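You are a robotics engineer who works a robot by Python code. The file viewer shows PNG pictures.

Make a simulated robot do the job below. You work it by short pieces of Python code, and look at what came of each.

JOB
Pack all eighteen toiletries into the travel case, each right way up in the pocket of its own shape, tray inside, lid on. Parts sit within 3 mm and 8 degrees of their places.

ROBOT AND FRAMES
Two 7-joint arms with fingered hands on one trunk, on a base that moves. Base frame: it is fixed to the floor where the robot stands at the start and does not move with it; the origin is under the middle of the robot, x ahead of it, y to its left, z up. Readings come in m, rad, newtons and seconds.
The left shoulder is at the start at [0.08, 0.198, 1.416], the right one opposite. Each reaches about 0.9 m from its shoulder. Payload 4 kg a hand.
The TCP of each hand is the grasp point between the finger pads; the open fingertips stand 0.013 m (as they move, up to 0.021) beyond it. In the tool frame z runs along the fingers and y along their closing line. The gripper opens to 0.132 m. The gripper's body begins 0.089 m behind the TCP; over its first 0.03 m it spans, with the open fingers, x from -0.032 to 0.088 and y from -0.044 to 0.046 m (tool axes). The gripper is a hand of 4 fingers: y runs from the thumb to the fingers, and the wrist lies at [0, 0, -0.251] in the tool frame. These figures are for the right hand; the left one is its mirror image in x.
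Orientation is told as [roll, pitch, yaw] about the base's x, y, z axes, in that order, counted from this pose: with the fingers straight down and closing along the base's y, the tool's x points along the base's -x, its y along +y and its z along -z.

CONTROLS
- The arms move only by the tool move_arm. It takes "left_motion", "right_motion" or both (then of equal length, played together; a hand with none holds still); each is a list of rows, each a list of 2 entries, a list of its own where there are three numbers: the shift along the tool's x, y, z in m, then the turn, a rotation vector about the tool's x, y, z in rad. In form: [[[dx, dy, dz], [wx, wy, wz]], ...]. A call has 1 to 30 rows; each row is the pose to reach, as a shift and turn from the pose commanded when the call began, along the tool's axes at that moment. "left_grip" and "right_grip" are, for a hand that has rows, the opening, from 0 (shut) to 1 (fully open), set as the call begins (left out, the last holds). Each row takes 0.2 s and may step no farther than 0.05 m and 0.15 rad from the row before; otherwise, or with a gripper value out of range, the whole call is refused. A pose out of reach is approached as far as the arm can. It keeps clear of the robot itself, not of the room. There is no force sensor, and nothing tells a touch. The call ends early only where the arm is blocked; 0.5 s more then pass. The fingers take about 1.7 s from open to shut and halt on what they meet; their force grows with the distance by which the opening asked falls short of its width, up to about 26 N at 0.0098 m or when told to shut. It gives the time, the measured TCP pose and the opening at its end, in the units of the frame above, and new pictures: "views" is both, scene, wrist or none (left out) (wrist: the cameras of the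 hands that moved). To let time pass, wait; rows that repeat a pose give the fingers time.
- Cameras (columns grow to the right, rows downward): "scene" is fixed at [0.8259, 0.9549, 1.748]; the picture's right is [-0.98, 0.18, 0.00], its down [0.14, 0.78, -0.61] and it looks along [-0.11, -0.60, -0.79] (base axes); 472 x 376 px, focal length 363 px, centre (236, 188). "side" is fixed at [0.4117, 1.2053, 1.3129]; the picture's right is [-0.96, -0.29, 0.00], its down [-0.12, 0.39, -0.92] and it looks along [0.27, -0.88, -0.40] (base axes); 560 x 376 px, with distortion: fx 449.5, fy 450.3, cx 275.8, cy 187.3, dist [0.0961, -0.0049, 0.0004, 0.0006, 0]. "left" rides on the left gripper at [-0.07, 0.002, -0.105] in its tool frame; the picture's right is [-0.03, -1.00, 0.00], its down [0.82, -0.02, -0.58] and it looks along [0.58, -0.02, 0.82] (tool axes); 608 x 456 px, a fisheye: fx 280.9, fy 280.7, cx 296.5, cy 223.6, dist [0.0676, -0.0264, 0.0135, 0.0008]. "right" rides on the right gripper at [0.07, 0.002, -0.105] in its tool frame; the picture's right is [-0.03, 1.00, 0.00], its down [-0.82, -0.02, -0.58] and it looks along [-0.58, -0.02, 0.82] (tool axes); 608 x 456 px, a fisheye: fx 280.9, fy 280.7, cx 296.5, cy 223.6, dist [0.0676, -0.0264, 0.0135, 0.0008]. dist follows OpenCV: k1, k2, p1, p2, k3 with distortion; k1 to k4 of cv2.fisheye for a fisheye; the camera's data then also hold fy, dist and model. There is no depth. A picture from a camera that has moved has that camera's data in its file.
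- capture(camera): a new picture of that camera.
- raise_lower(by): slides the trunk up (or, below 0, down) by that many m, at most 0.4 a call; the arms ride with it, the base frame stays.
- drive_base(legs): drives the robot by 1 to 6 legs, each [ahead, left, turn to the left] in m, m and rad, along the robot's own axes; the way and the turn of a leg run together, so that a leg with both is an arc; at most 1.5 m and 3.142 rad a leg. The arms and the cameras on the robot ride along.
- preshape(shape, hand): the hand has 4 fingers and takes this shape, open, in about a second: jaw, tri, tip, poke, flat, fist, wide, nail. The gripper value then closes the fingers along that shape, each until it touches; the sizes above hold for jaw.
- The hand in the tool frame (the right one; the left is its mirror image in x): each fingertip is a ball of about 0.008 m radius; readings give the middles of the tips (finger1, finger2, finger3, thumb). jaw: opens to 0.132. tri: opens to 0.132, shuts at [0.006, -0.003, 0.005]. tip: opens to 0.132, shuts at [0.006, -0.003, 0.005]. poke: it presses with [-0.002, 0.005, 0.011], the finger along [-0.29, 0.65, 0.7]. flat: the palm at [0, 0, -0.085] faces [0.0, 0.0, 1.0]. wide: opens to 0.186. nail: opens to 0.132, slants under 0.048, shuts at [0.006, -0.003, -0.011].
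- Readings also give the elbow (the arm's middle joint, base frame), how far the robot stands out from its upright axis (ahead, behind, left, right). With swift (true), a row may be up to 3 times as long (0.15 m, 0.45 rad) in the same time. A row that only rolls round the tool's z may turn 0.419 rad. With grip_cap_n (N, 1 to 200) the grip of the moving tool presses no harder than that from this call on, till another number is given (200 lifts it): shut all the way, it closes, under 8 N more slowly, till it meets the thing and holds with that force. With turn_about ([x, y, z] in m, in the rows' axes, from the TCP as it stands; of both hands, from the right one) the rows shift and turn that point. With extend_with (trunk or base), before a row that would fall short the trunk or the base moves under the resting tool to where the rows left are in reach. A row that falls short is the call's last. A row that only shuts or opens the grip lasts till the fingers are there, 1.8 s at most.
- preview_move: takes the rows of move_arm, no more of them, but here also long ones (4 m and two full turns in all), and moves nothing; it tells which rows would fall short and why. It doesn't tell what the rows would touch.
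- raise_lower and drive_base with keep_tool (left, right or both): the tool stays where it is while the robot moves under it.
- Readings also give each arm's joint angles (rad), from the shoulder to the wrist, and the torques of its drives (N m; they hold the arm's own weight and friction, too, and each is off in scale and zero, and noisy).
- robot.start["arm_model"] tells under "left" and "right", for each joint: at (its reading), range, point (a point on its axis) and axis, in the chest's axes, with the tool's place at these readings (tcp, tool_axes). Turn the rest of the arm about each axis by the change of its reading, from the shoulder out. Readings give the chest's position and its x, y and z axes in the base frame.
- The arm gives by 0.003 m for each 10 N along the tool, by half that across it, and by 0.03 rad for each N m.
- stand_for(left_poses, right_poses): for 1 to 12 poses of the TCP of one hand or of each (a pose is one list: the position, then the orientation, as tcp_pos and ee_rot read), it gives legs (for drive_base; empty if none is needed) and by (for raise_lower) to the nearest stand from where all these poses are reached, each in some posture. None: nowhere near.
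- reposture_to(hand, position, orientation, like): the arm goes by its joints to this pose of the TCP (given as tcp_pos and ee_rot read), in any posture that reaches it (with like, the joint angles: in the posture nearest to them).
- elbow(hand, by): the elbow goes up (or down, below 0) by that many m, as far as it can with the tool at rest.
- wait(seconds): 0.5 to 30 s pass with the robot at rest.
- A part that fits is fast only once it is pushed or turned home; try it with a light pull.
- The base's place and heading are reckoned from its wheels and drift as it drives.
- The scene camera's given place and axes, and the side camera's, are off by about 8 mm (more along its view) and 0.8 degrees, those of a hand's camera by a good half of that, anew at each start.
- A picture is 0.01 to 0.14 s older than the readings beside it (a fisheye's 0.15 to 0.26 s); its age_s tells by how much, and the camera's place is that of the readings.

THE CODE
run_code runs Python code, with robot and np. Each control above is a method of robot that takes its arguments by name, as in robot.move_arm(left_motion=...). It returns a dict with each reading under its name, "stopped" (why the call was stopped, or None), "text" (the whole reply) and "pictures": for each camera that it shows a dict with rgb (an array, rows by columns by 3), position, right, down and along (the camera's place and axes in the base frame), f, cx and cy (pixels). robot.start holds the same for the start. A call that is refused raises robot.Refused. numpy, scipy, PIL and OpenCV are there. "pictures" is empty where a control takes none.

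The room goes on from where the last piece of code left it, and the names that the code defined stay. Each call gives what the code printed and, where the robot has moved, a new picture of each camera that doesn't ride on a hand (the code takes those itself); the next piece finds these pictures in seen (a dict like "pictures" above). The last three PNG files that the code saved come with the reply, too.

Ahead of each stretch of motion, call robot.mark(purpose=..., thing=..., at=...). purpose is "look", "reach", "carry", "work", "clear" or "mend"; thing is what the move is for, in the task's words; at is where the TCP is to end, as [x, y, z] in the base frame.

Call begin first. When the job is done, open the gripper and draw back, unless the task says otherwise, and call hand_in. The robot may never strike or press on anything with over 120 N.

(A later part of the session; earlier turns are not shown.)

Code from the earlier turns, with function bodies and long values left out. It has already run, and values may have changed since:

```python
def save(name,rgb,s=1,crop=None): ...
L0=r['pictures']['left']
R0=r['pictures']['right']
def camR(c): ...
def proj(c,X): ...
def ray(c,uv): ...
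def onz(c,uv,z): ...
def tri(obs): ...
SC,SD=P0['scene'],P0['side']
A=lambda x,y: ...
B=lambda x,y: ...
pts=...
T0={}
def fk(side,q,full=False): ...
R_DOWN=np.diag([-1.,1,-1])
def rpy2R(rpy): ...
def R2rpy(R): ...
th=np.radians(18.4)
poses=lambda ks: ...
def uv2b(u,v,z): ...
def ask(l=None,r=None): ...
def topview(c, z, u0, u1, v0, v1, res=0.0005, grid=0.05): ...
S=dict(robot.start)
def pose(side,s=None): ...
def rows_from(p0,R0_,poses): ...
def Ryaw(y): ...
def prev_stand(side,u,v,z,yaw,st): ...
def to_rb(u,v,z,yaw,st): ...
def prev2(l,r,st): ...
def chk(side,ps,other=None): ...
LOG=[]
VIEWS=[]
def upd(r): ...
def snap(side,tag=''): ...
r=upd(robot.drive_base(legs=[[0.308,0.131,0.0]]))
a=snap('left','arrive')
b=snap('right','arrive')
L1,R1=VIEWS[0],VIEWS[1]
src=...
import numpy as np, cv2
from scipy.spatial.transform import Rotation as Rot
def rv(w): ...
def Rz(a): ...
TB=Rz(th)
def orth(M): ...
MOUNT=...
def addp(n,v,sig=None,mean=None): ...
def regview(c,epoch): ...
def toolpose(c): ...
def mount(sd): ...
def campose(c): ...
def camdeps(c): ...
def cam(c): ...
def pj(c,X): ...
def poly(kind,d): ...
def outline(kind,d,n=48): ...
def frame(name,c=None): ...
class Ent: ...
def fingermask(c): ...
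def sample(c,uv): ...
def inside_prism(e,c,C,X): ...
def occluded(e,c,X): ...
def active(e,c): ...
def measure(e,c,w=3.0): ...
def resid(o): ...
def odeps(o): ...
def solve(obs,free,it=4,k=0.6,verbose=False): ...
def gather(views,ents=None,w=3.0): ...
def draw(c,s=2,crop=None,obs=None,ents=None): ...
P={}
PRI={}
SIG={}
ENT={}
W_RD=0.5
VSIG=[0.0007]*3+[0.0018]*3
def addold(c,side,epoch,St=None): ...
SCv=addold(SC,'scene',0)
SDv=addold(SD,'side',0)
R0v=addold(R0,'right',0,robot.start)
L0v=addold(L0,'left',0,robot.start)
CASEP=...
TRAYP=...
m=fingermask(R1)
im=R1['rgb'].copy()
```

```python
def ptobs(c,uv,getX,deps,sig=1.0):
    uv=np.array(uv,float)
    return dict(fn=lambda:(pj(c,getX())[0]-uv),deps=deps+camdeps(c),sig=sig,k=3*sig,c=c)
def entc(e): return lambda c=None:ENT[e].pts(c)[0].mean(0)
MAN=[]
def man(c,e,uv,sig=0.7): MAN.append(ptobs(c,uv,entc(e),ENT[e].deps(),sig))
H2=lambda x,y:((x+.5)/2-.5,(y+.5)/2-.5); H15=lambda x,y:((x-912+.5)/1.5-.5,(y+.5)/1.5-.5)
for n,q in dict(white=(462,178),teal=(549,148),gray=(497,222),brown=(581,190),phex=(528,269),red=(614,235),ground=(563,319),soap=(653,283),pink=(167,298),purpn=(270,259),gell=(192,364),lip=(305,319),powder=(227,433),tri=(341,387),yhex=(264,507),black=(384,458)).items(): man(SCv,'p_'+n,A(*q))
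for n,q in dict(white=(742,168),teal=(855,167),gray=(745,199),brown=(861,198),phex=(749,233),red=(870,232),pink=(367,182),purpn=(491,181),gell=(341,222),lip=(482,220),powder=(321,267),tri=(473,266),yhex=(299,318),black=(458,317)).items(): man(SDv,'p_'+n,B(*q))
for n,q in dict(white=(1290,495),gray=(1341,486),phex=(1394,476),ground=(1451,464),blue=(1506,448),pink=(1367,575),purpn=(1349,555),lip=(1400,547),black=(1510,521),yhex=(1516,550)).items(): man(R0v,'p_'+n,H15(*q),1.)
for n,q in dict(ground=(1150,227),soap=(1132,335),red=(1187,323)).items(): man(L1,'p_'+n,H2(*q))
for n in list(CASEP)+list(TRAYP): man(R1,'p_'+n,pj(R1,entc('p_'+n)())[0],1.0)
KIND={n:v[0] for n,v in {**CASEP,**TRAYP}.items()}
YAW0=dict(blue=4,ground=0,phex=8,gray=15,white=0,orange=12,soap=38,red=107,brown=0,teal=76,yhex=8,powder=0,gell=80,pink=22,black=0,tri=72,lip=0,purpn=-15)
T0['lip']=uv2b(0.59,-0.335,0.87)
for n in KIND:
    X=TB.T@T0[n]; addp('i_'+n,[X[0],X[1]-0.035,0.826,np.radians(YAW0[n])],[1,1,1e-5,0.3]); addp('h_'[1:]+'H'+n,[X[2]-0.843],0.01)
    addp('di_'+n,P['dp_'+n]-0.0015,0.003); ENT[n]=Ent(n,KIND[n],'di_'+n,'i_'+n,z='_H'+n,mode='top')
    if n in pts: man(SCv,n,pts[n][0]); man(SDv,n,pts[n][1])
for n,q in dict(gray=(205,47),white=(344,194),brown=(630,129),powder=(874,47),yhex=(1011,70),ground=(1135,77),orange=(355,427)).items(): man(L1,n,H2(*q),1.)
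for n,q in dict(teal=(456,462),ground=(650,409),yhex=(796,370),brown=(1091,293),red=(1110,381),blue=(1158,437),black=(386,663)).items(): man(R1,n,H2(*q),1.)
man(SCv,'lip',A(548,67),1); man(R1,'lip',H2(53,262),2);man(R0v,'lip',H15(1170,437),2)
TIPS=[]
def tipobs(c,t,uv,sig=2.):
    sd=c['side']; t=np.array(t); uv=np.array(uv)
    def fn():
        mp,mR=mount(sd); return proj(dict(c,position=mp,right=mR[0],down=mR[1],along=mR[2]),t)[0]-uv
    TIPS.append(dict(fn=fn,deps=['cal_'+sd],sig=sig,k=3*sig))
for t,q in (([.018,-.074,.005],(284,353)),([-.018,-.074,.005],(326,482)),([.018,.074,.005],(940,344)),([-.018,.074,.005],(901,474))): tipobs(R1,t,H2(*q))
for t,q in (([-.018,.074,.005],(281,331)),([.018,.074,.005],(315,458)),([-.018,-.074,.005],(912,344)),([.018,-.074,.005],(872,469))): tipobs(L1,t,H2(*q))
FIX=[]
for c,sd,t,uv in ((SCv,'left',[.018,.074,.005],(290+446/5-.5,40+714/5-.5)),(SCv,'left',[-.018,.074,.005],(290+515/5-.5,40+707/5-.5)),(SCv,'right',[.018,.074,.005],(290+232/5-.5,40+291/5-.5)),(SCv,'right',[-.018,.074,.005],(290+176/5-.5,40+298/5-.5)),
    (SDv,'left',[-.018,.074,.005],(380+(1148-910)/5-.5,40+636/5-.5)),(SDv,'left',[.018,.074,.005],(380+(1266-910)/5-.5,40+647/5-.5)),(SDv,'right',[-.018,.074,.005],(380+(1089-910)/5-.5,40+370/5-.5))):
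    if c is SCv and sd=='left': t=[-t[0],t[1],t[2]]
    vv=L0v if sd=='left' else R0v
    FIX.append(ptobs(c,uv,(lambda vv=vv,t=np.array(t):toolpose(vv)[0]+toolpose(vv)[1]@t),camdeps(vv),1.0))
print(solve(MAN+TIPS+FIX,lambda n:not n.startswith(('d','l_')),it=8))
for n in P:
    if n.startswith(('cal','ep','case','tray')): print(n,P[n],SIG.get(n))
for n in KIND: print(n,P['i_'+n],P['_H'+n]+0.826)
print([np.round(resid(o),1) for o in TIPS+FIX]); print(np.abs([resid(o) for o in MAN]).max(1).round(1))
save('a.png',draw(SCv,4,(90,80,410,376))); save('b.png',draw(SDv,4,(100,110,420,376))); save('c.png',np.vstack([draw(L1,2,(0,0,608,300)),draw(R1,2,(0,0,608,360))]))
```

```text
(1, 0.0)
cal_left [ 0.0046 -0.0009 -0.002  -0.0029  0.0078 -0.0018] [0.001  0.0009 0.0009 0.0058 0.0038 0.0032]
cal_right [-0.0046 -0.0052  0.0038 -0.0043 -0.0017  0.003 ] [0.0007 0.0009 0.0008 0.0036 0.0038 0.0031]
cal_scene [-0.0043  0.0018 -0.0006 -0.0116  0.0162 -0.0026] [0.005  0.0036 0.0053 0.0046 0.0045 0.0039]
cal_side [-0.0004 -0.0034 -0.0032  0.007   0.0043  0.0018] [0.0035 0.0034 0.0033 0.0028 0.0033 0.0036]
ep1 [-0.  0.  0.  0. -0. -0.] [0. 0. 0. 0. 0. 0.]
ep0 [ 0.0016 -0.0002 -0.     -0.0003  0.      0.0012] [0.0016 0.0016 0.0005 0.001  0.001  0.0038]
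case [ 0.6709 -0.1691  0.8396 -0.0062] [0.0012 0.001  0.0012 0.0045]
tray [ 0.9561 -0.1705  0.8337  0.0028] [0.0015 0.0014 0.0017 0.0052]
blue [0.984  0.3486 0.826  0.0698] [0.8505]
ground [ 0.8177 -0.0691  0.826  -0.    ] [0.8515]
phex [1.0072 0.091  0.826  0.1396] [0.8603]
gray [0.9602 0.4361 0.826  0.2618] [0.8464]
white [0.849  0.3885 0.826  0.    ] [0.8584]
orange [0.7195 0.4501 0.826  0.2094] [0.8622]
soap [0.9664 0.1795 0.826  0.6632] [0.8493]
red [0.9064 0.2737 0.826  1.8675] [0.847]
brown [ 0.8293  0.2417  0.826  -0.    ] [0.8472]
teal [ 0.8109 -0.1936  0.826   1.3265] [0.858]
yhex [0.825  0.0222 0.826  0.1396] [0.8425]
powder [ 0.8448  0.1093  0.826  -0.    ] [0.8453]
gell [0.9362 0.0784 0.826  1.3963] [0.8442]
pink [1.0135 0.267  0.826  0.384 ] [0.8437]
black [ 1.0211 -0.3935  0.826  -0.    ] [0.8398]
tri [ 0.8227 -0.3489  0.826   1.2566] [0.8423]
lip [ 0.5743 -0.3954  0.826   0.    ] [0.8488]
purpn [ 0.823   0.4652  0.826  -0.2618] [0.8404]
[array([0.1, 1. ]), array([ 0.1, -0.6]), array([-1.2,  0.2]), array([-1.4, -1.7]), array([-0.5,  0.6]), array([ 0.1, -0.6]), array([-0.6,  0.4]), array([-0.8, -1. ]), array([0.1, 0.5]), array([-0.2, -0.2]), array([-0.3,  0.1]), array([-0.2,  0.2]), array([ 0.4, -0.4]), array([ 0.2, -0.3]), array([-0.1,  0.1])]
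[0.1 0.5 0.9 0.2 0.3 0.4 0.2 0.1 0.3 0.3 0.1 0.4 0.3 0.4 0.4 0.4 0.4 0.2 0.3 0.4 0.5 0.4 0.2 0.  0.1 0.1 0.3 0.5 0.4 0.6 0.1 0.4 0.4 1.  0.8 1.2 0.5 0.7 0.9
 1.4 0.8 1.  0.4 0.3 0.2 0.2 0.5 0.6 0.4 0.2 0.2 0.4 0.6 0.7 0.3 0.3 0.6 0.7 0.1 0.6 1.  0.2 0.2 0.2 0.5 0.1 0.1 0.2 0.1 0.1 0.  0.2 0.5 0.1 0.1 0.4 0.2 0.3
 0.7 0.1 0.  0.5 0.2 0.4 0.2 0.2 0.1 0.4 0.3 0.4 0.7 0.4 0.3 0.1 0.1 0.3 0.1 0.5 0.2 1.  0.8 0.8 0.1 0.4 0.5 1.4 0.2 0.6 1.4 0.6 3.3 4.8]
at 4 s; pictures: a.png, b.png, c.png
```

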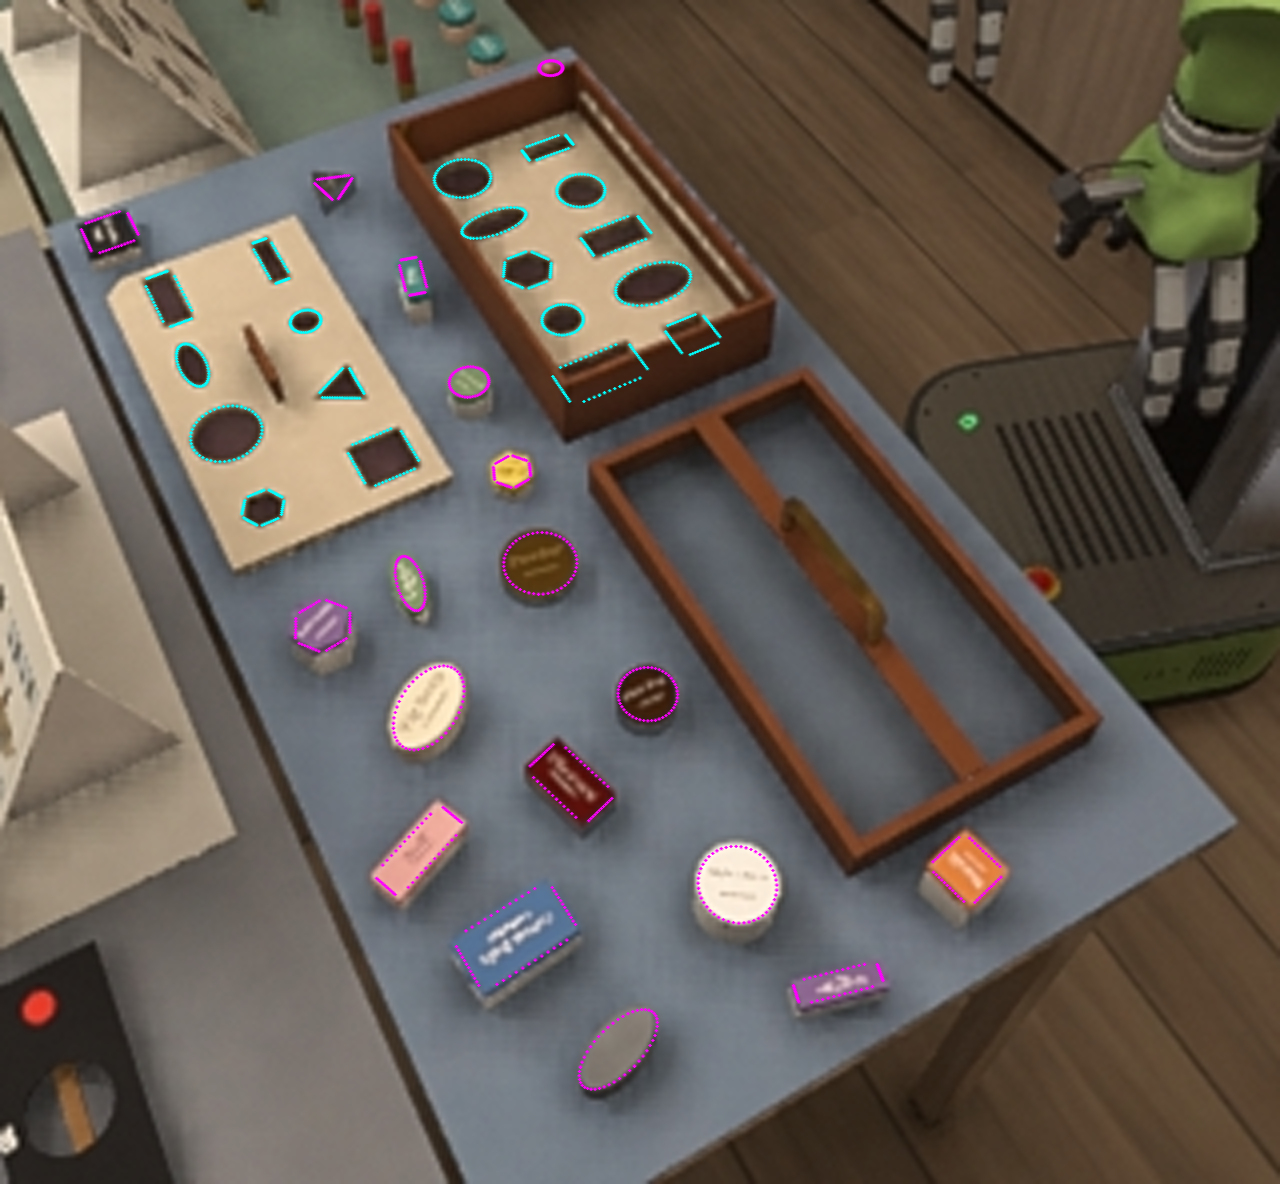

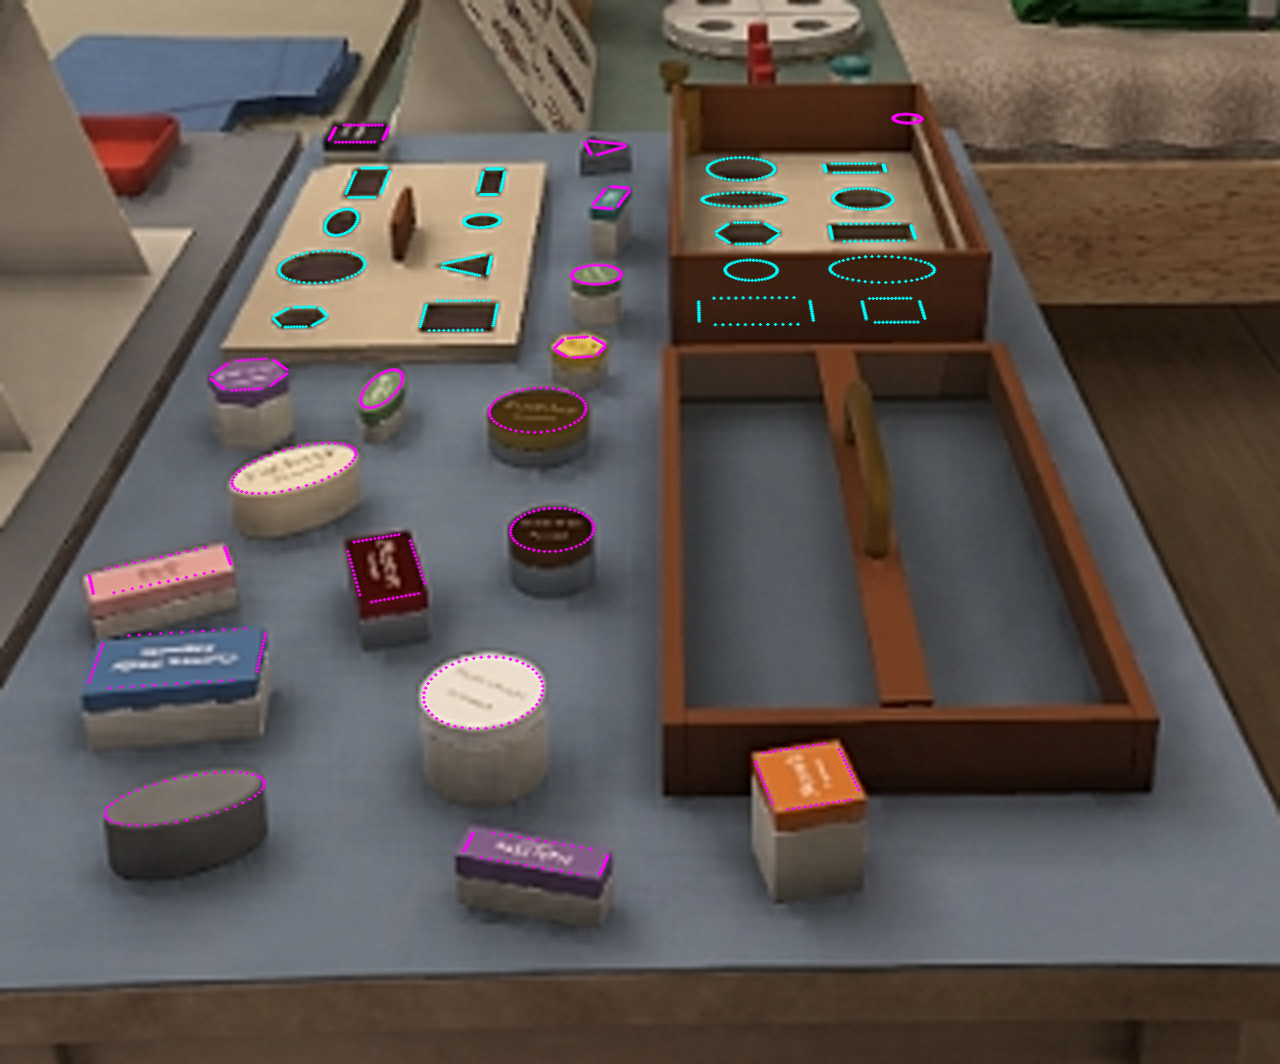

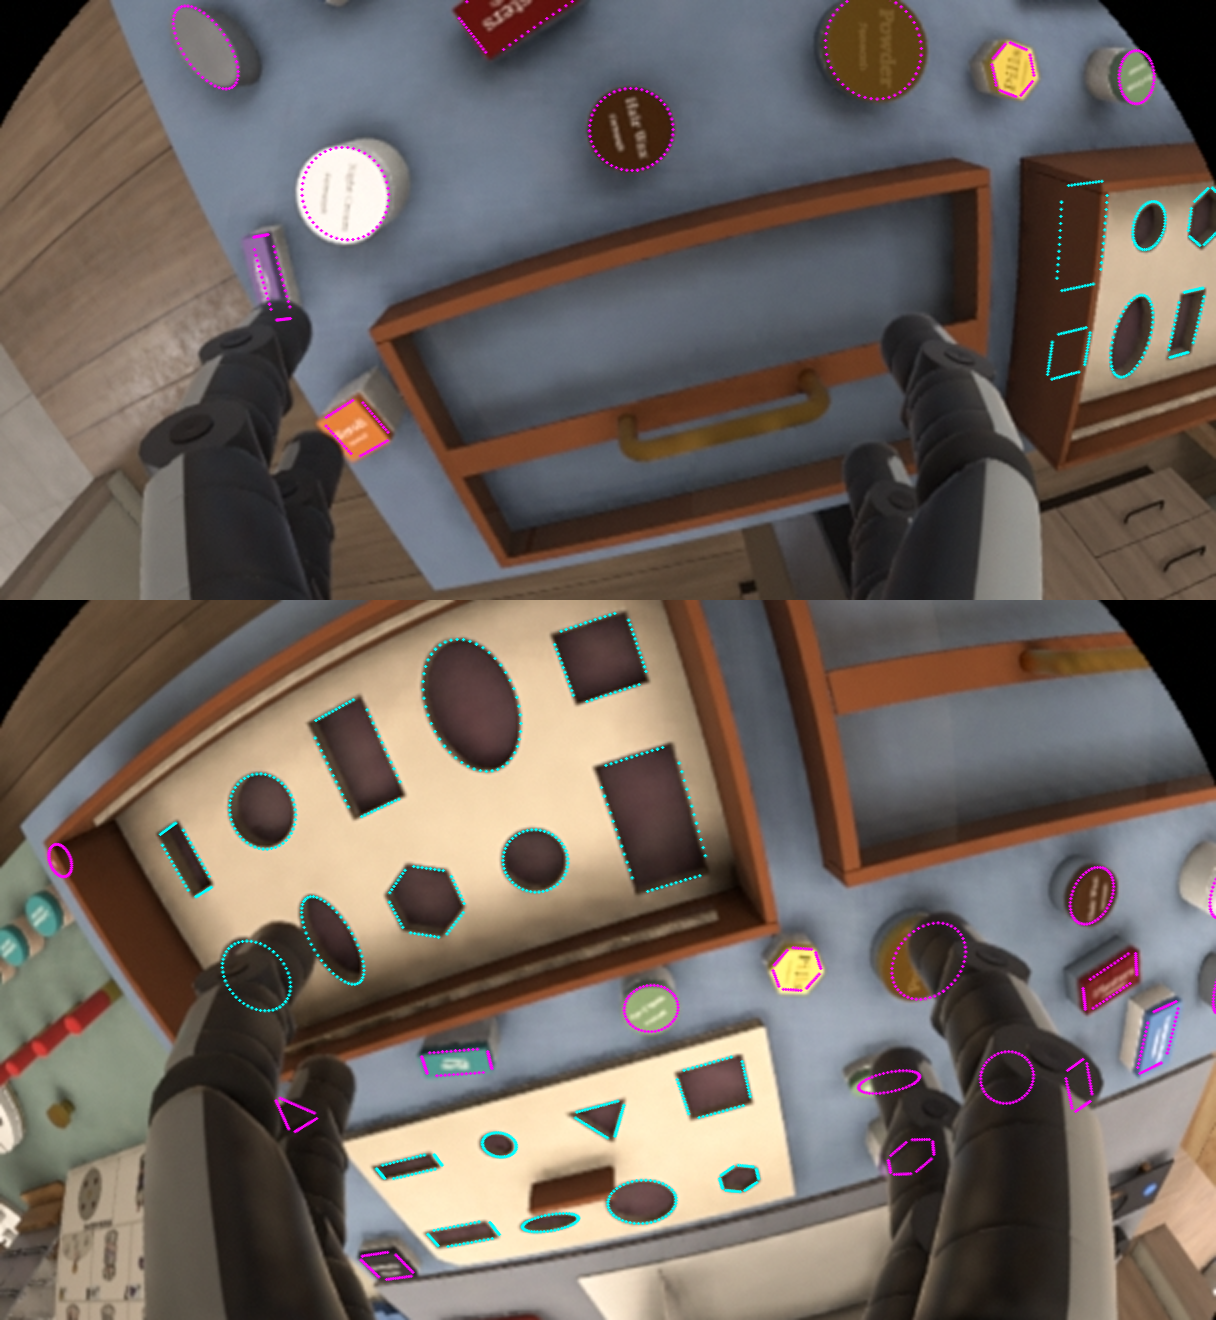

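```python
addp('ztab',[0.82],0.01); addp('lid',[0.675,0.235,0.86,0.0]); addp('d_lid_out',[0.104,0.18],0.01); addp('d_lid_in',[0.093,0.17],0.01)
def corner(fr,d,z,su,sv):
    def f():
        p,R=frame(fr); X=p+R@np.array([su*P[d][0],sv*P[d][1],P[z][0] if z not in(None,'ztab') else 0])
        if z=='ztab': X[2]=P['ztab'][0]
        return X
    return f,[k for k in(fr,d,z) if k]
MAN2=[]
def mc(c,uv,*a,sig=0.7): f,d=corner(*a); MAN2.append(ptobs(c,uv,f,d,sig))
for k,su,sv in (('case_top_nl',1,1),('case_top_nr',-1,1),('case_top_fl',1,-1),('case_top_fr',-1,-1)):
    mc(SCv,pts[k][0],'case','d_rim_out','z_rim',su,sv); mc(SDv,pts[k][1],'case','d_rim_out','z_rim',su,sv)
mc(SCv,A(567,440),'case','d_rim_out','ztab',1,1); mc(SDv,B(672,342),'case','d_rim_out','ztab',1,1); mc(L1,H2(1020,158),'case','d_rim_out','ztab',1,1)
mc(L1,H2(1101,183),'case','d_rim_out','z_rim',1,1); mc(L1,H2(1059,469),'case','d_rim_out','z_rim',-1,1); mc(R1,H2(780,332),'case','d_rim_out','z_rim',1,1); mc(R1,H2(47,243),'case','d_rim_out','z_rim',-1,-1)
for k,su,sv in (('lid_top_a',1,-1),('lid_top_b',-1,-1),('lid_top_c',-1,1),('lid_top_d',1,1)):
    mc(SCv,pts[k][0],'lid','d_lid_out',None,su,sv); mc(SDv,pts[k][1],'lid','d_lid_out',None,su,sv)
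mc(SCv,A(850,876),'lid','d_lid_out','ztab',1,1); mc(SDv,B(665,794),'lid','d_lid_out','ztab',1,1); mc(SDv,B(1154,790),'lid','d_lid_out','ztab',-1,1)
mc(L1,H2(370,329),'lid','d_lid_out',None,1,1); mc(L1,H2(990,169),'lid','d_lid_out',None,1,-1); mc(L1,H2(502,567),'lid','d_lid_out',None,-1,1); mc(R1,H2(846,286),'lid','d_lid_out',None,1,-1); mc(L1,H2(956,159),'lid','d_lid_out','ztab',1,-1)
print(solve(MAN2,lambda n:n in('lid','d_lid_out','d_rim_out','z_rim','ztab'),it=5))
for n in ('lid','d_lid_out','d_rim_out','z_rim','ztab'): print(n,P[n],SIG[n])
P['d_rim_in']=P['d_rim_out']-0.005
MANlip=MAN[-3:]
for w in (3,2,1.5):
    OBS=gather(VIEWS,w=w); print(solve(OBS+TIPS+FIX+MAN2+MANlip[:1],lambda n:True,it=3))
def report(keys=('cal','ep','case','tray','b_','lid','d_','z')):
    for n in P:
        if n.startswith(keys): print(n,P[n],SIG.get(n))
report()
def repitems(ns=None):
    for n in ns or KIND: print('%-7s'%n,P['i_'+n][:2],'%.1f'%np.degrees(P['i_'+n][3]),'top %.4f'%(P['_H'+n][0]+P['i_'+n][2]),'item',(P['di_'+n]*2000).round(1),'pocket',(P['dp_'+n]*2000).round(1),P['l_'+n],'sd',(SIG.get('di_'+n,np.zeros(1))*2000).round(1))
repitems()
save('a.png',draw(R1,3,(0,0,608,360),OBS)); save('b.png',draw(L1,3,(0,0,608,300),OBS))
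```

```text
(1, 0.0)
lid [ 0.6738  0.232   0.8584 -0.002 ] [0.0004 0.0004 0.0006 0.0017]
d_lid_out [0.1003 0.1775] [0.0004 0.0004]
d_rim_out [0.0968 0.1741] [0.0004 0.0005]
z_rim [0.0552] [0.0005]
ztab [0.8224] [0.0008]
(5073, 0.1307151627269799)
(5011, 0.11856120874943446)
(4986, 0.11475585814754755)
cal_left [ 0.0044 -0.0008 -0.0021 -0.0021  0.0056 -0.0017] [0.0007 0.0007 0.0007 0.0025 0.0024 0.0026]
cal_right [-0.0045 -0.0043  0.0037 -0.0037  0.0026  0.0049] [0.0006 0.0006 0.0007 0.0017 0.002  0.0022]
cal_scene [-0.0045  0.004  -0.0004 -0.014   0.0169 -0.0046] [0.0022 0.002  0.0026 0.0015 0.002  0.0021]
cal_side [-0.0023 -0.0036 -0.0045  0.0048  0.0048  0.0001] [0.0024 0.0025 0.0014 0.0009 0.0023 0.0015]
ep1 [ 0.  0.  0. -0. -0. -0.] [0. 0. 0. 0. 0. 0.]
ep0 [ 0.0002 -0.0007  0.0001  0.      0.0002  0.0022] [0.0013 0.0012 0.0005 0.0009 0.0009 0.0022]
b_pocket [-0.1245] [0.0266]
b_top [-0.0784] [0.0531]
b_line [0.] None
case [ 0.6703 -0.1688  0.8413 -0.0114] [0.001  0.0012 0.0009 0.003 ]
tray [ 0.9552 -0.1723  0.8346  0.0016] [0.0016 0.0015 0.001  0.005 ]
z_rim [0.0552] [0.0006]
d_rim_in [0.0918 0.1691] None
d_rim_out [0.0962 0.174 ] [0.0005 0.0008]
ztab [0.8229] [0.0012]
lid [ 0.673   0.2311  0.8585 -0.0013] [0.0009 0.0008 0.001  0.003 ]
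d_lid_out [0.1005 0.1777] [0.0005 0.0006]
d_lid_in [0.093 0.17 ] None
blue    [0.9843 0.3478] 6.3 top 0.8510 item [70.4 39.3] pocket [73.1 40.7] [0.0429 0.1327] sd [0.4 0.5]
ground  [ 0.8173 -0.0701] 0.1 top 0.8535 item [33.2] pocket [35.1] [0.0429 0.0661] sd [0.3]
phex    [1.0078 0.085 ] -1.4 top 0.8586 item [45.] pocket [47.4] [ 0.0429 -0.0007] sd [1.]
gray    [0.9597 0.4351] 19.6 top 0.8474 item [57.9 28.2] pocket [60.5 31.2] [ 0.0427 -0.0676] sd [0.4 0.3]
white   [0.8481 0.3885] 0.3 top 0.8583 item [49.2] pocket [52.5] [ 0.0425 -0.1345] sd [0.3]
orange  [0.7188 0.4505] 12.7 top 0.8645 item [34.8] pocket [37.] [-0.0439  0.1328] sd [0.3]
soap    [0.9656 0.176 ] 37.0 top 0.8483 item [67.4 43. ] pocket [70.8 45.4] [-0.0442  0.0661] sd [1. 1.]
red     [0.9057 0.2726] 105.9 top 0.8487 item [56.2 31.3] pocket [58.8 33.5] [-0.0441 -0.0008] sd [0.5 0.4]
brown   [0.8293 0.2413] -0.1 top 0.8487 item [42.] pocket [44.2] [-0.0443 -0.0677] sd [0.2]
teal    [ 0.8108 -0.1956] 77.6 top 0.8587 item [45.1 18.2] pocket [46.5 20.3] [-0.044  -0.1345] sd [0.4 0.4]
yhex    [0.8248 0.0208] 11.7 top 0.8448 item [34.8] pocket [35.8] [0.0501 0.1262] sd [0.3]
powder  [0.8443 0.1052] 0.0 top 0.8432 item [57.3] pocket [57.9] [0.0502 0.0422] sd [0.3]
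gell    [0.9362 0.0747] 82.9 top 0.8425 item [52.4 22.6] pocket [53.6 23. ] [ 0.0506 -0.0419] sd [1.9 1.2]
pink    [1.011 0.268] 23.8 top 0.8465 item [61.9 21. ] pocket [66.7 26.5] [ 0.0446 -0.126 ] sd [0.5 0.7]
black   [ 1.0222 -0.3933] -3.2 top 0.8443 item [46.2] pocket [46.7] [-0.0509  0.1261] sd [0.9]
tri     [ 0.8178 -0.3488] 68.5 top 0.8457 item [45.3] pocket [51.6] [-0.0506  0.042 ] sd [3.4]
lip     [ 0.5712 -0.3988] -0.0 top 0.8479 item [22.5] pocket [26.1] [-0.0505 -0.0423] sd [4.]
purpn   [0.8224 0.4651] -16.1 top 0.8419 item [56.7 16.8] pocket [58.8 17.4] [-0.0505 -0.1263] sd [0.4 0.5]
at 4 s; pictures: a.png, b.png
```

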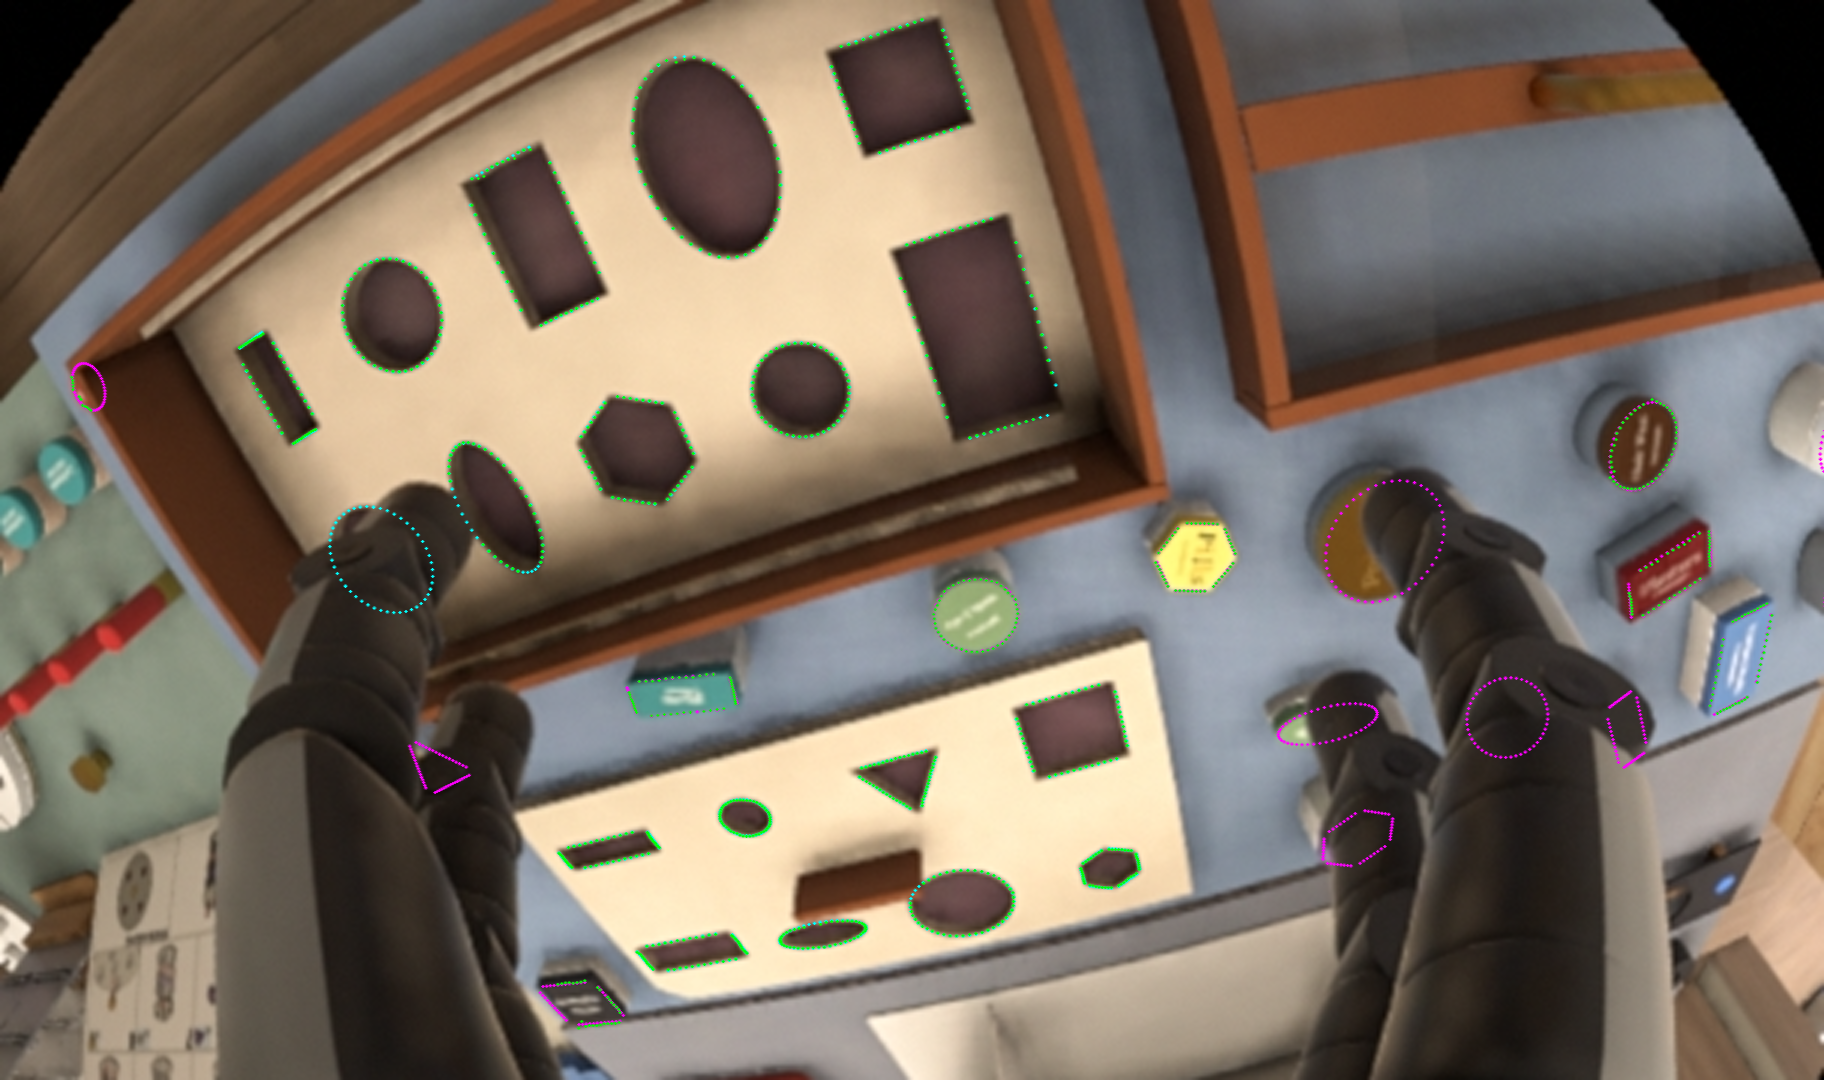

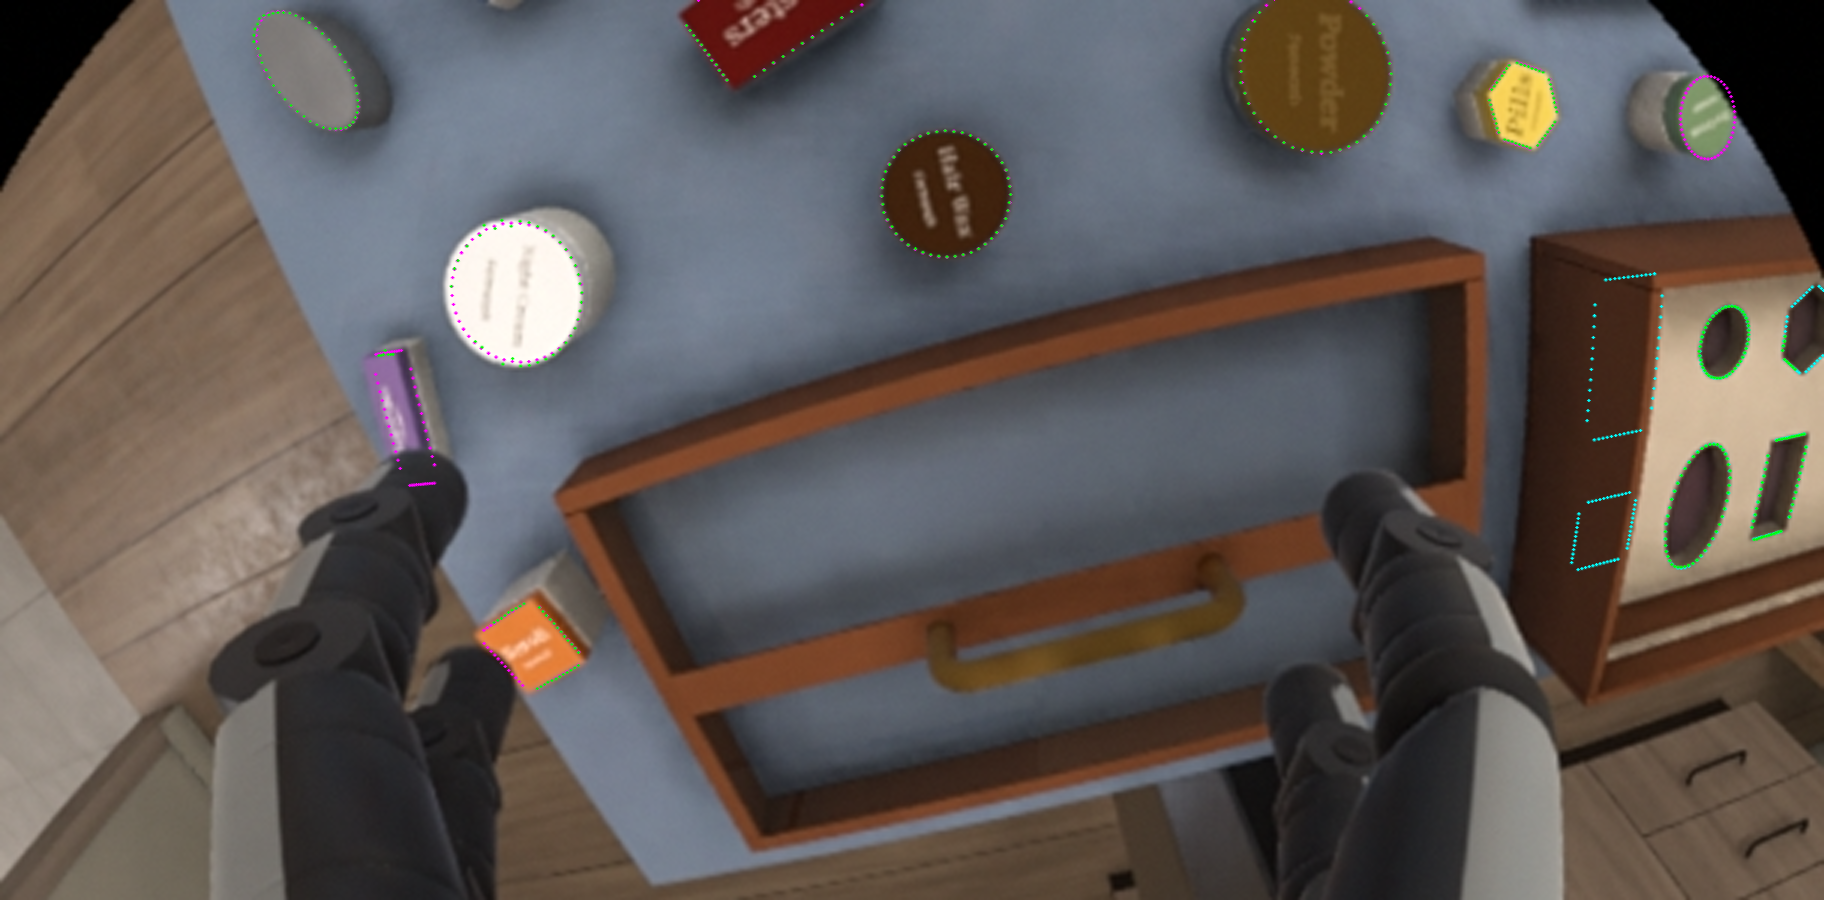

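```python
src2=r'''
from scipy.spatial.transform import Slerp
def Rt(yaw,tilt=(0,0)):
    """tool orientation in the table frame; yaw in degrees; tilt: rotation vector about table u,v in degrees"""
    return rv(np.radians([tilt[0],tilt[1],0]))@Rz(np.radians(yaw))@R_DOWN
def yawof(R): M=R@R_DOWN.T; return np.degrees(np.arctan2(M[1,0]-M[0,1],M[0,0]+M[1,1]))
def tiltof(R): z=-R[:,2]; return np.degrees([-z[1],z[0]])
def epT(p,R,inv=False):
    e=P['ep%d'%EPOCH]; Re=rv(e[3:]); o=np.array([0.7,0,0.85])
    return (Re.T@(p-o-e[:3])+o,Re.T@R) if inv else (Re@(p-o)+o+e[:3],Re@R)
def reading(sd):
    p,R=pose(sd); b=P['arm_'+sd]; return epT(TB.T@p+b[:3],rv(b[3:])@TB.T@R)
def cur(sd):
    c=LASTV.get(sd)
    return toolpose(c) if c is not None else reading(sd)
def look(sd,tag=''):
    c=snap(sd,tag); regview(c,EPOCH); LASTV[sd]=c; return c
def tobase(p): return [float(x) for x in (TB@epT(np.array(p,float),np.eye(3),True)[0]).round(4)]
def mark(purpose,thing,p): robot.mark(purpose=purpose,thing=thing,at=tobase(p[:3]))
def path(p0,R0_,wps,vmax=0.046,wmax=0.14,blend=0.025,acc=0.016,vend=None,n=None):
    """wps: list of (p,R); orientation runs by slerp between them; corners are rounded"""
    ps=[p0]+[np.array(w[0],float) for w in wps]; Rs=[R0_]+[w[1] for w in wps]
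    DP=[p0];DR=[Rot.from_matrix(R0_).as_quat()]
    for i in range(len(wps)):
        a=Rot.from_matrix(Rs[i].T@Rs[i+1]).as_rotvec(); L=max(np.linalg.norm(ps[i+1]-ps[i]),np.linalg.norm(a)*vmax/wmax); m=max(2,int(L/0.001))
        for s in np.arange(1,m+1)/m:
            DP.append(ps[i]*(1-s)+ps[i+1]*s); q=Rot.from_matrix(Rs[i]@rv(a*s)).as_quat(); DR.append(q*np.sign(q@DR[-1]))
    D=np.c_[np.array(DP),np.array(DR)]; N=len(D)
    if len(wps)>1 and blend>0:
        k=int(blend/0.001); cs=np.vstack([np.zeros(7),np.cumsum(D,0)]); i=np.arange(N); h=np.minimum(k,np.minimum(i,N-1-i)); D=(cs[i+h+1]-cs[i-h])/(2*h+1)[:,None]
    Q=Rot.from_quat(D[:,3:]); ds=np.maximum(np.linalg.norm(np.diff(D[:,:3],axis=0),axis=1),(Q[:-1].inv()*Q[1:]).magnitude()*vmax/wmax)+1e-9
    s=np.r_[0,np.cumsum(ds)]; sm=(s[1:]+s[:-1])/2; ae=vend or acc
    v=np.minimum(vmax,np.minimum(np.sqrt(2*acc*sm)+0.002,np.sqrt(2*ae*(s[-1]-sm))+0.001)); t=np.r_[0,np.cumsum(ds/v)]
    m=max(n or 1,int(np.ceil(t[-1]))); tt=np.arange(1,m+1)/m*t[-1]
    X=np.array([np.interp(tt,t,D[:,j]) for j in range(7)]).T
    return [(x[:3],Rot.from_quat(x[3:]).as_matrix()) for x in X]
def pv(sd,wps,**kw):
    p0,R0_=cur(sd); ps=path(p0,R0_,wps,**kw); k=int(np.ceil(len(ps)/30)); ps=ps[::-1][::k][::-1]
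    return robot.preview_move(**{sd+'_motion':rows_from(p0,R0_,ps)})['text'].split('\n'+sd+' fingertips')[0]
def go(sd,wps,width=None,cap=None,other=None,hold=0,check=True,ext=None,**kw):
    """other: (wps,width) for the other hand, played together"""
    od='left' if sd=='right' else 'right'; st={sd:cur(sd)}; pa={sd:path(*st[sd],wps,**kw)}; wd={sd:width}
    if other:
        st[od]=cur(od); pa[od]=path(*st[od],other[0]); wd[od]=other[1]
        n=max(len(v) for v in pa.values()); 
        for k in pa: pa[k]=pa[k]+[pa[k][-1]]*(n-len(pa[k]))
    for k in pa: pa[k]=pa[k]+[pa[k][-1]]*hold
    n=len(pa[sd])
    if check and not ext:
        q=int(np.ceil(n/30)); t=robot.preview_move(**{k+'_motion':rows_from(*st[k],pa[k][::-1][::q][::-1]) for k in pa})['text']
        if not t.startswith('every'): raise RuntimeError('preview: '+t[:600])
    nc=int(np.ceil(n/30)); cuts=[int(round(i*n/nc)) for i in range(nc+1)]
    for a,b in zip(cuts[:-1],cuts[1:]):
        A_={}
        for k in pa:
            A_[k+'_motion']=rows_from(*(st[k] if a==0 else pa[k][a-1]),pa[k][a:b])
            if a==0 and wd[k] is not None: A_[k+'_grip']=float(np.clip(wd[k]/0.132,0,1))
        if cap: A_['grip_cap_n']=cap
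        if ext: A_['extend_with']=ext
        r=upd(robot.move_arm(**A_))
        for k in pa: LASTV[k]=None
        if ext: LASTV[od]=None
        if r['stopped']: raise RuntimeError('stopped: '+str(r['stopped']))
    TGT[sd]=pa[sd][-1]
    return r
def grip(sd,width,cap=None,rows=1):
    A_={sd+'_motion':[[[0,0,0],[0,0,0]]]*rows,sd+'_grip':float(np.clip(width/0.132,0,1))}
    if cap: A_['grip_cap_n']=cap
    r=upd(robot.move_arm(**A_)); LASTV[sd]=None; return r
def state(sd):
    p,R=cur(sd); print(sd,'t',S['t'],'p',p,'yaw %.2f'%yawof(R),'tilt',tiltof(R).round(2),'w',S[sd+'_width'],'q',S[sd+'_joint angles']); print('   tips',S[sd+'_fingertips'])
'''
open('mot.py','w').write(src2); EPOCH=1; LASTV={'left':L1,'right':R1}; TGT={}
exec(src2)
for n in KIND:
    t=P['_H'+n][0]+P['i_'+n][2]; P['i_'+n][2]=0.823; PRI['i_'+n][0][2]=0.823; P['_H'+n][0]=t-0.823; PRI['_H'+n]=(P['_H'+n].copy(),np.array([0.01]))
NAME=dict(blue='blue box of cotton buds',ground='small green round jar',phex='purple hexagonal jar',gray='grey oval stone',white='white jar of night cream',orange='orange square jar',soap='oval fig soap',red='red tin of plasters',brown='brown tin of hair wax',teal='teal box',yhex='yellow hexagonal pill box',powder='round powder tin',gell='green oval box',pink='pink box',black='black square box',tri='grey triangular box',lip='small red round pot',purpn='narrow purple box')
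state('right')
g=P['i_ground'][:2]
mark('reach',NAME['ground'],[g[0],g[1],0.84])
go('right',[([g[0]-0.01,g[1],0.975],Rt(-3)),([g[0],g[1],0.915],Rt(0))],width=0.056)
c=look('right','hover ground'); state('right'); print(c['rd'][0]-c['cm'][0])
save('a.png',draw(c,2.5))
```

```text
right t 3.6 p [ 0.7092 -0.0612  1.0343] yaw -18.14 tilt [-0.09  0.21] w 0.132 q [-0.644, -0.346, 1.237, 1.164, 1.857, 2.848, 0.93]
   tips [[0.0188, 0.074, 0.0052], [-0.0183, 0.0745, 0.0049], [-0.0183, -0.0738, 0.0054], [0.019, -0.0741, 0.0061]]
right t 6.0 p [ 0.8149 -0.0708  0.9166] yaw -0.16 tilt [ 0.29 -0.03] w 0.0559 q [-0.553, 0.176, 0.623, 0.93, 2.405, 2.142, 1.07]
   tips [[0.0176, 0.0357, 0.0052], [-0.0178, 0.0362, 0.0046], [-0.0179, -0.0356, 0.005], [0.018, -0.0355, 0.005]]
[-0.0006 -0.0018  0.0006]
at 6 s; pictures: scene, side, a.png
```

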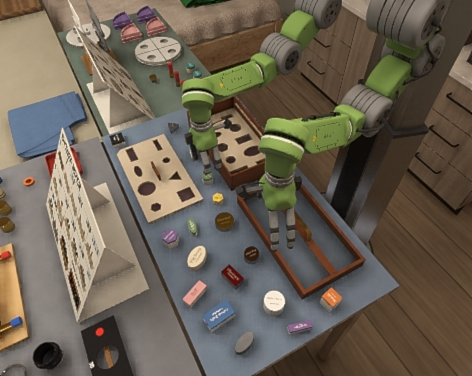

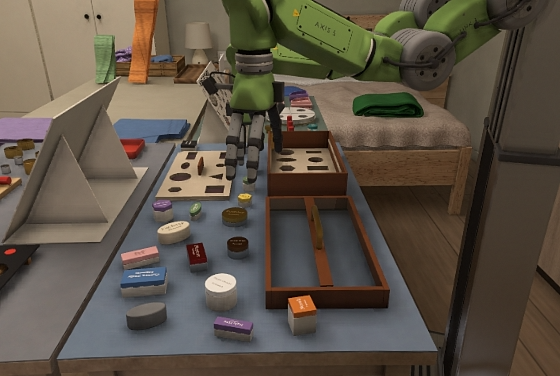

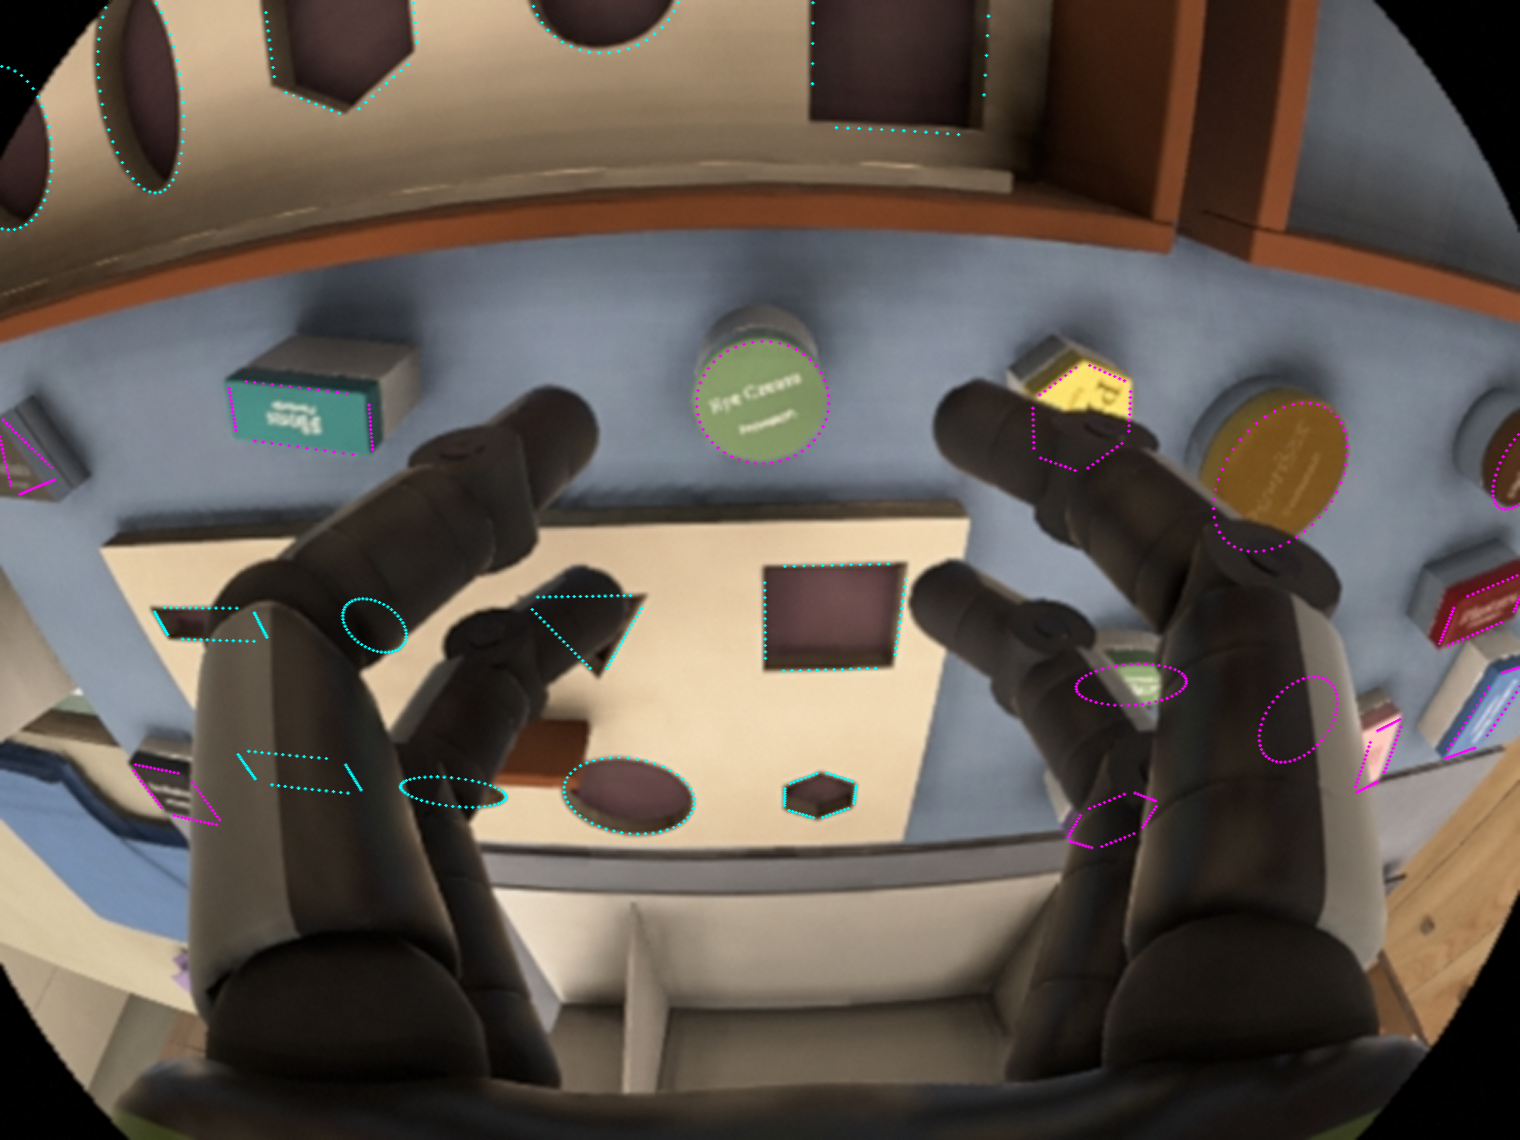

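```python
def onx(c,uv,x):
    mp,mR=mount(c['side']); k=dict(c,position=mp,right=mR[0],down=mR[1],along=mR[2]); d=ray(k,uv)[0]; return mp+d*(x-mp[0])/d[0]
H=lambda x,y,s:((x+.5)/s-.5,(y+.5)/s-.5)
print('w56 distal',onx(c,H(1100,430,2.5),0.028),onx(c,H(1050,630,2.5),-0.008),onx(c,H(462,450,2.5),0.028),onx(c,H(485,635,2.5),-0.008),'mid',onx(c,H(1275,563,2.5),0.030))
print('outer',onx(c,H(1384,900,2.5),0.018),onx(c,H(1345,650,2.5),0.018),onx(c,H(1338,600,2.5),0.018),onx(c,H(1200,492,2.5),0.018),onx(c,H(1060,410,2.5),0.018))
print('outer-',onx(c,H(190,950,2.5),0.018),onx(c,H(198,650,2.5),0.018),onx(c,H(222,590,2.5),0.018),onx(c,H(350,500,2.5),0.018),onx(c,H(480,418,2.5),0.018))
print('open distal',onx(R1,H2(984,357),0.028),onx(R1,H2(236,370),0.028),'mid',onx(R1,H2(1050,460),0.030))
```

```text
w56 distal [ 0.028   0.0457 -0.018 ] [-0.008   0.0464 -0.018 ] [ 0.028  -0.0402 -0.0218] [-0.008  -0.0471 -0.0171] mid [ 0.03    0.0504 -0.0526]
outer [ 0.018   0.0499 -0.0842] [ 0.018   0.0673 -0.0539] [ 0.018   0.0736 -0.0447] [ 0.018   0.0666 -0.0173] [0.018  0.0541 0.0125]
outer- [ 0.018  -0.047  -0.0859] [ 0.018  -0.0692 -0.0507] [ 0.018  -0.0736 -0.0387] [ 0.018  -0.0639 -0.0159] [ 0.018  -0.0516  0.0126]
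open distal [ 0.028   0.0659 -0.0216] [ 0.028  -0.0666 -0.0222] mid [ 0.03    0.0541 -0.0549]
at 6 s; pictures: none, as the robot has not moved
```

```python
FING=dict(base=(0.035,-0.094),L=(0.045,0.036,0.024),r=(0.0115,0.0095,0.0085))
def chain(t,ang=None):
    """joints of one finger in the tool frame from its tip"""
    t=np.array(t,float); sg=np.sign(t[1]) if abs(t[1])>1e-4 else 1; y,z=abs(t[1]),t[2]; L1_,L2,L3=FING['L']; yb,zb=FING['base']
    a=np.radians(np.interp(y,FING['ay'],FING['aa'])) if ang is None else ang   # slant of the end link, + = joint farther out
    D=np.array([y+L3*np.sin(a),z-L3*np.cos(a)]); Bp=np.array([yb,zb]); d=np.linalg.norm(D-Bp); e=(D-Bp)/d
    l=min(L1_,(d*d+L1_**2-L2**2)/(2*d)); h=np.sqrt(max(0,L1_**2-l*l)); M=Bp+e*l+h*np.array([e[1],-e[0]])
    x0=np.sign(t[0])*0.018; f=lambda q,s:np.array([t[0]*s+x0*(1-s),sg*q[0],q[1]])
    return [f(Bp,0),f(M,.45),f(D,.8),t]
FING['ay']=[0.008,0.036,0.074]; FING['aa']=[35,22,-18]
def balls(tips,n=7):
    out=[]
    for t in tips:
        J=chain(t)
        for i in range(3):
            for s in np.linspace(0,1,n): out.append(np.r_[J[i]*(1-s)+J[i+1]*s,FING['r'][i] if i<2 else FING['r'][2]*(1-s)+0.008*s])
    return np.array(out)
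def sil(c,tips,grow=0.,s=1):
    mp,mR=mount(c['side']); k=dict(c,position=mp,right=mR[0],down=mR[1],along=mR[2]); m=np.zeros((456*s,608*s),np.uint8); a=np.arange(20)*np.pi/10
    for b in balls(tips,9):
        d=b[:3]-mp; D=np.linalg.norm(d); d/=D; e1=np.cross(d,[0,0,1.]); e1/=np.linalg.norm(e1); e2=np.cross(d,e1); t=np.tan(np.arcsin(min(.9,(b[3]+grow)/D)))
        q=proj(k,mp+d+t*(np.cos(a)[:,None]*e1+np.sin(a)[:,None]*e2)); cv2.fillPoly(m,[((q+.5)*s).astype(np.int32)],1)
    return m
def showsil(c,s=2,tips=None):
    im=cv2.resize((255*(c['rgb']/255.)**.6).astype(np.uint8),None,fx=s,fy=s,interpolation=cv2.INTER_CUBIC)
    for t in (c['S'][c['side']+'_fingertips'] if tips is None else tips):
        cs,_=cv2.findContours(sil(c,[t],0,s),cv2.RETR_LIST,cv2.CHAIN_APPROX_NONE); cv2.drawContours(im,cs,-1,(255,0,0),1)
    return im
nom=lambda y:[[.018,y,.005],[-.018,y,.005],[-.018,-y,.005],[.018,-y,.005]]
save('a.png',showsil(c,3,nom(.036))[350:]); save('b.png',showsil(R1,3,nom(.074))[350:]); print(chain([.018,.036,.005]),chain([.018,.074,.005]))
```

```text
[array([ 0.018,  0.035, -0.094]), array([ 0.018 ,  0.0524, -0.0525]), array([ 0.018 ,  0.045 , -0.0173]), array([0.018, 0.036, 0.005])] [array([ 0.018,  0.035, -0.094]), array([ 0.018 ,  0.0522, -0.0524]), array([ 0.018 ,  0.0666, -0.0178]), array([0.018, 0.074, 0.005])]
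at 6 s; pictures: a.png, b.png
```

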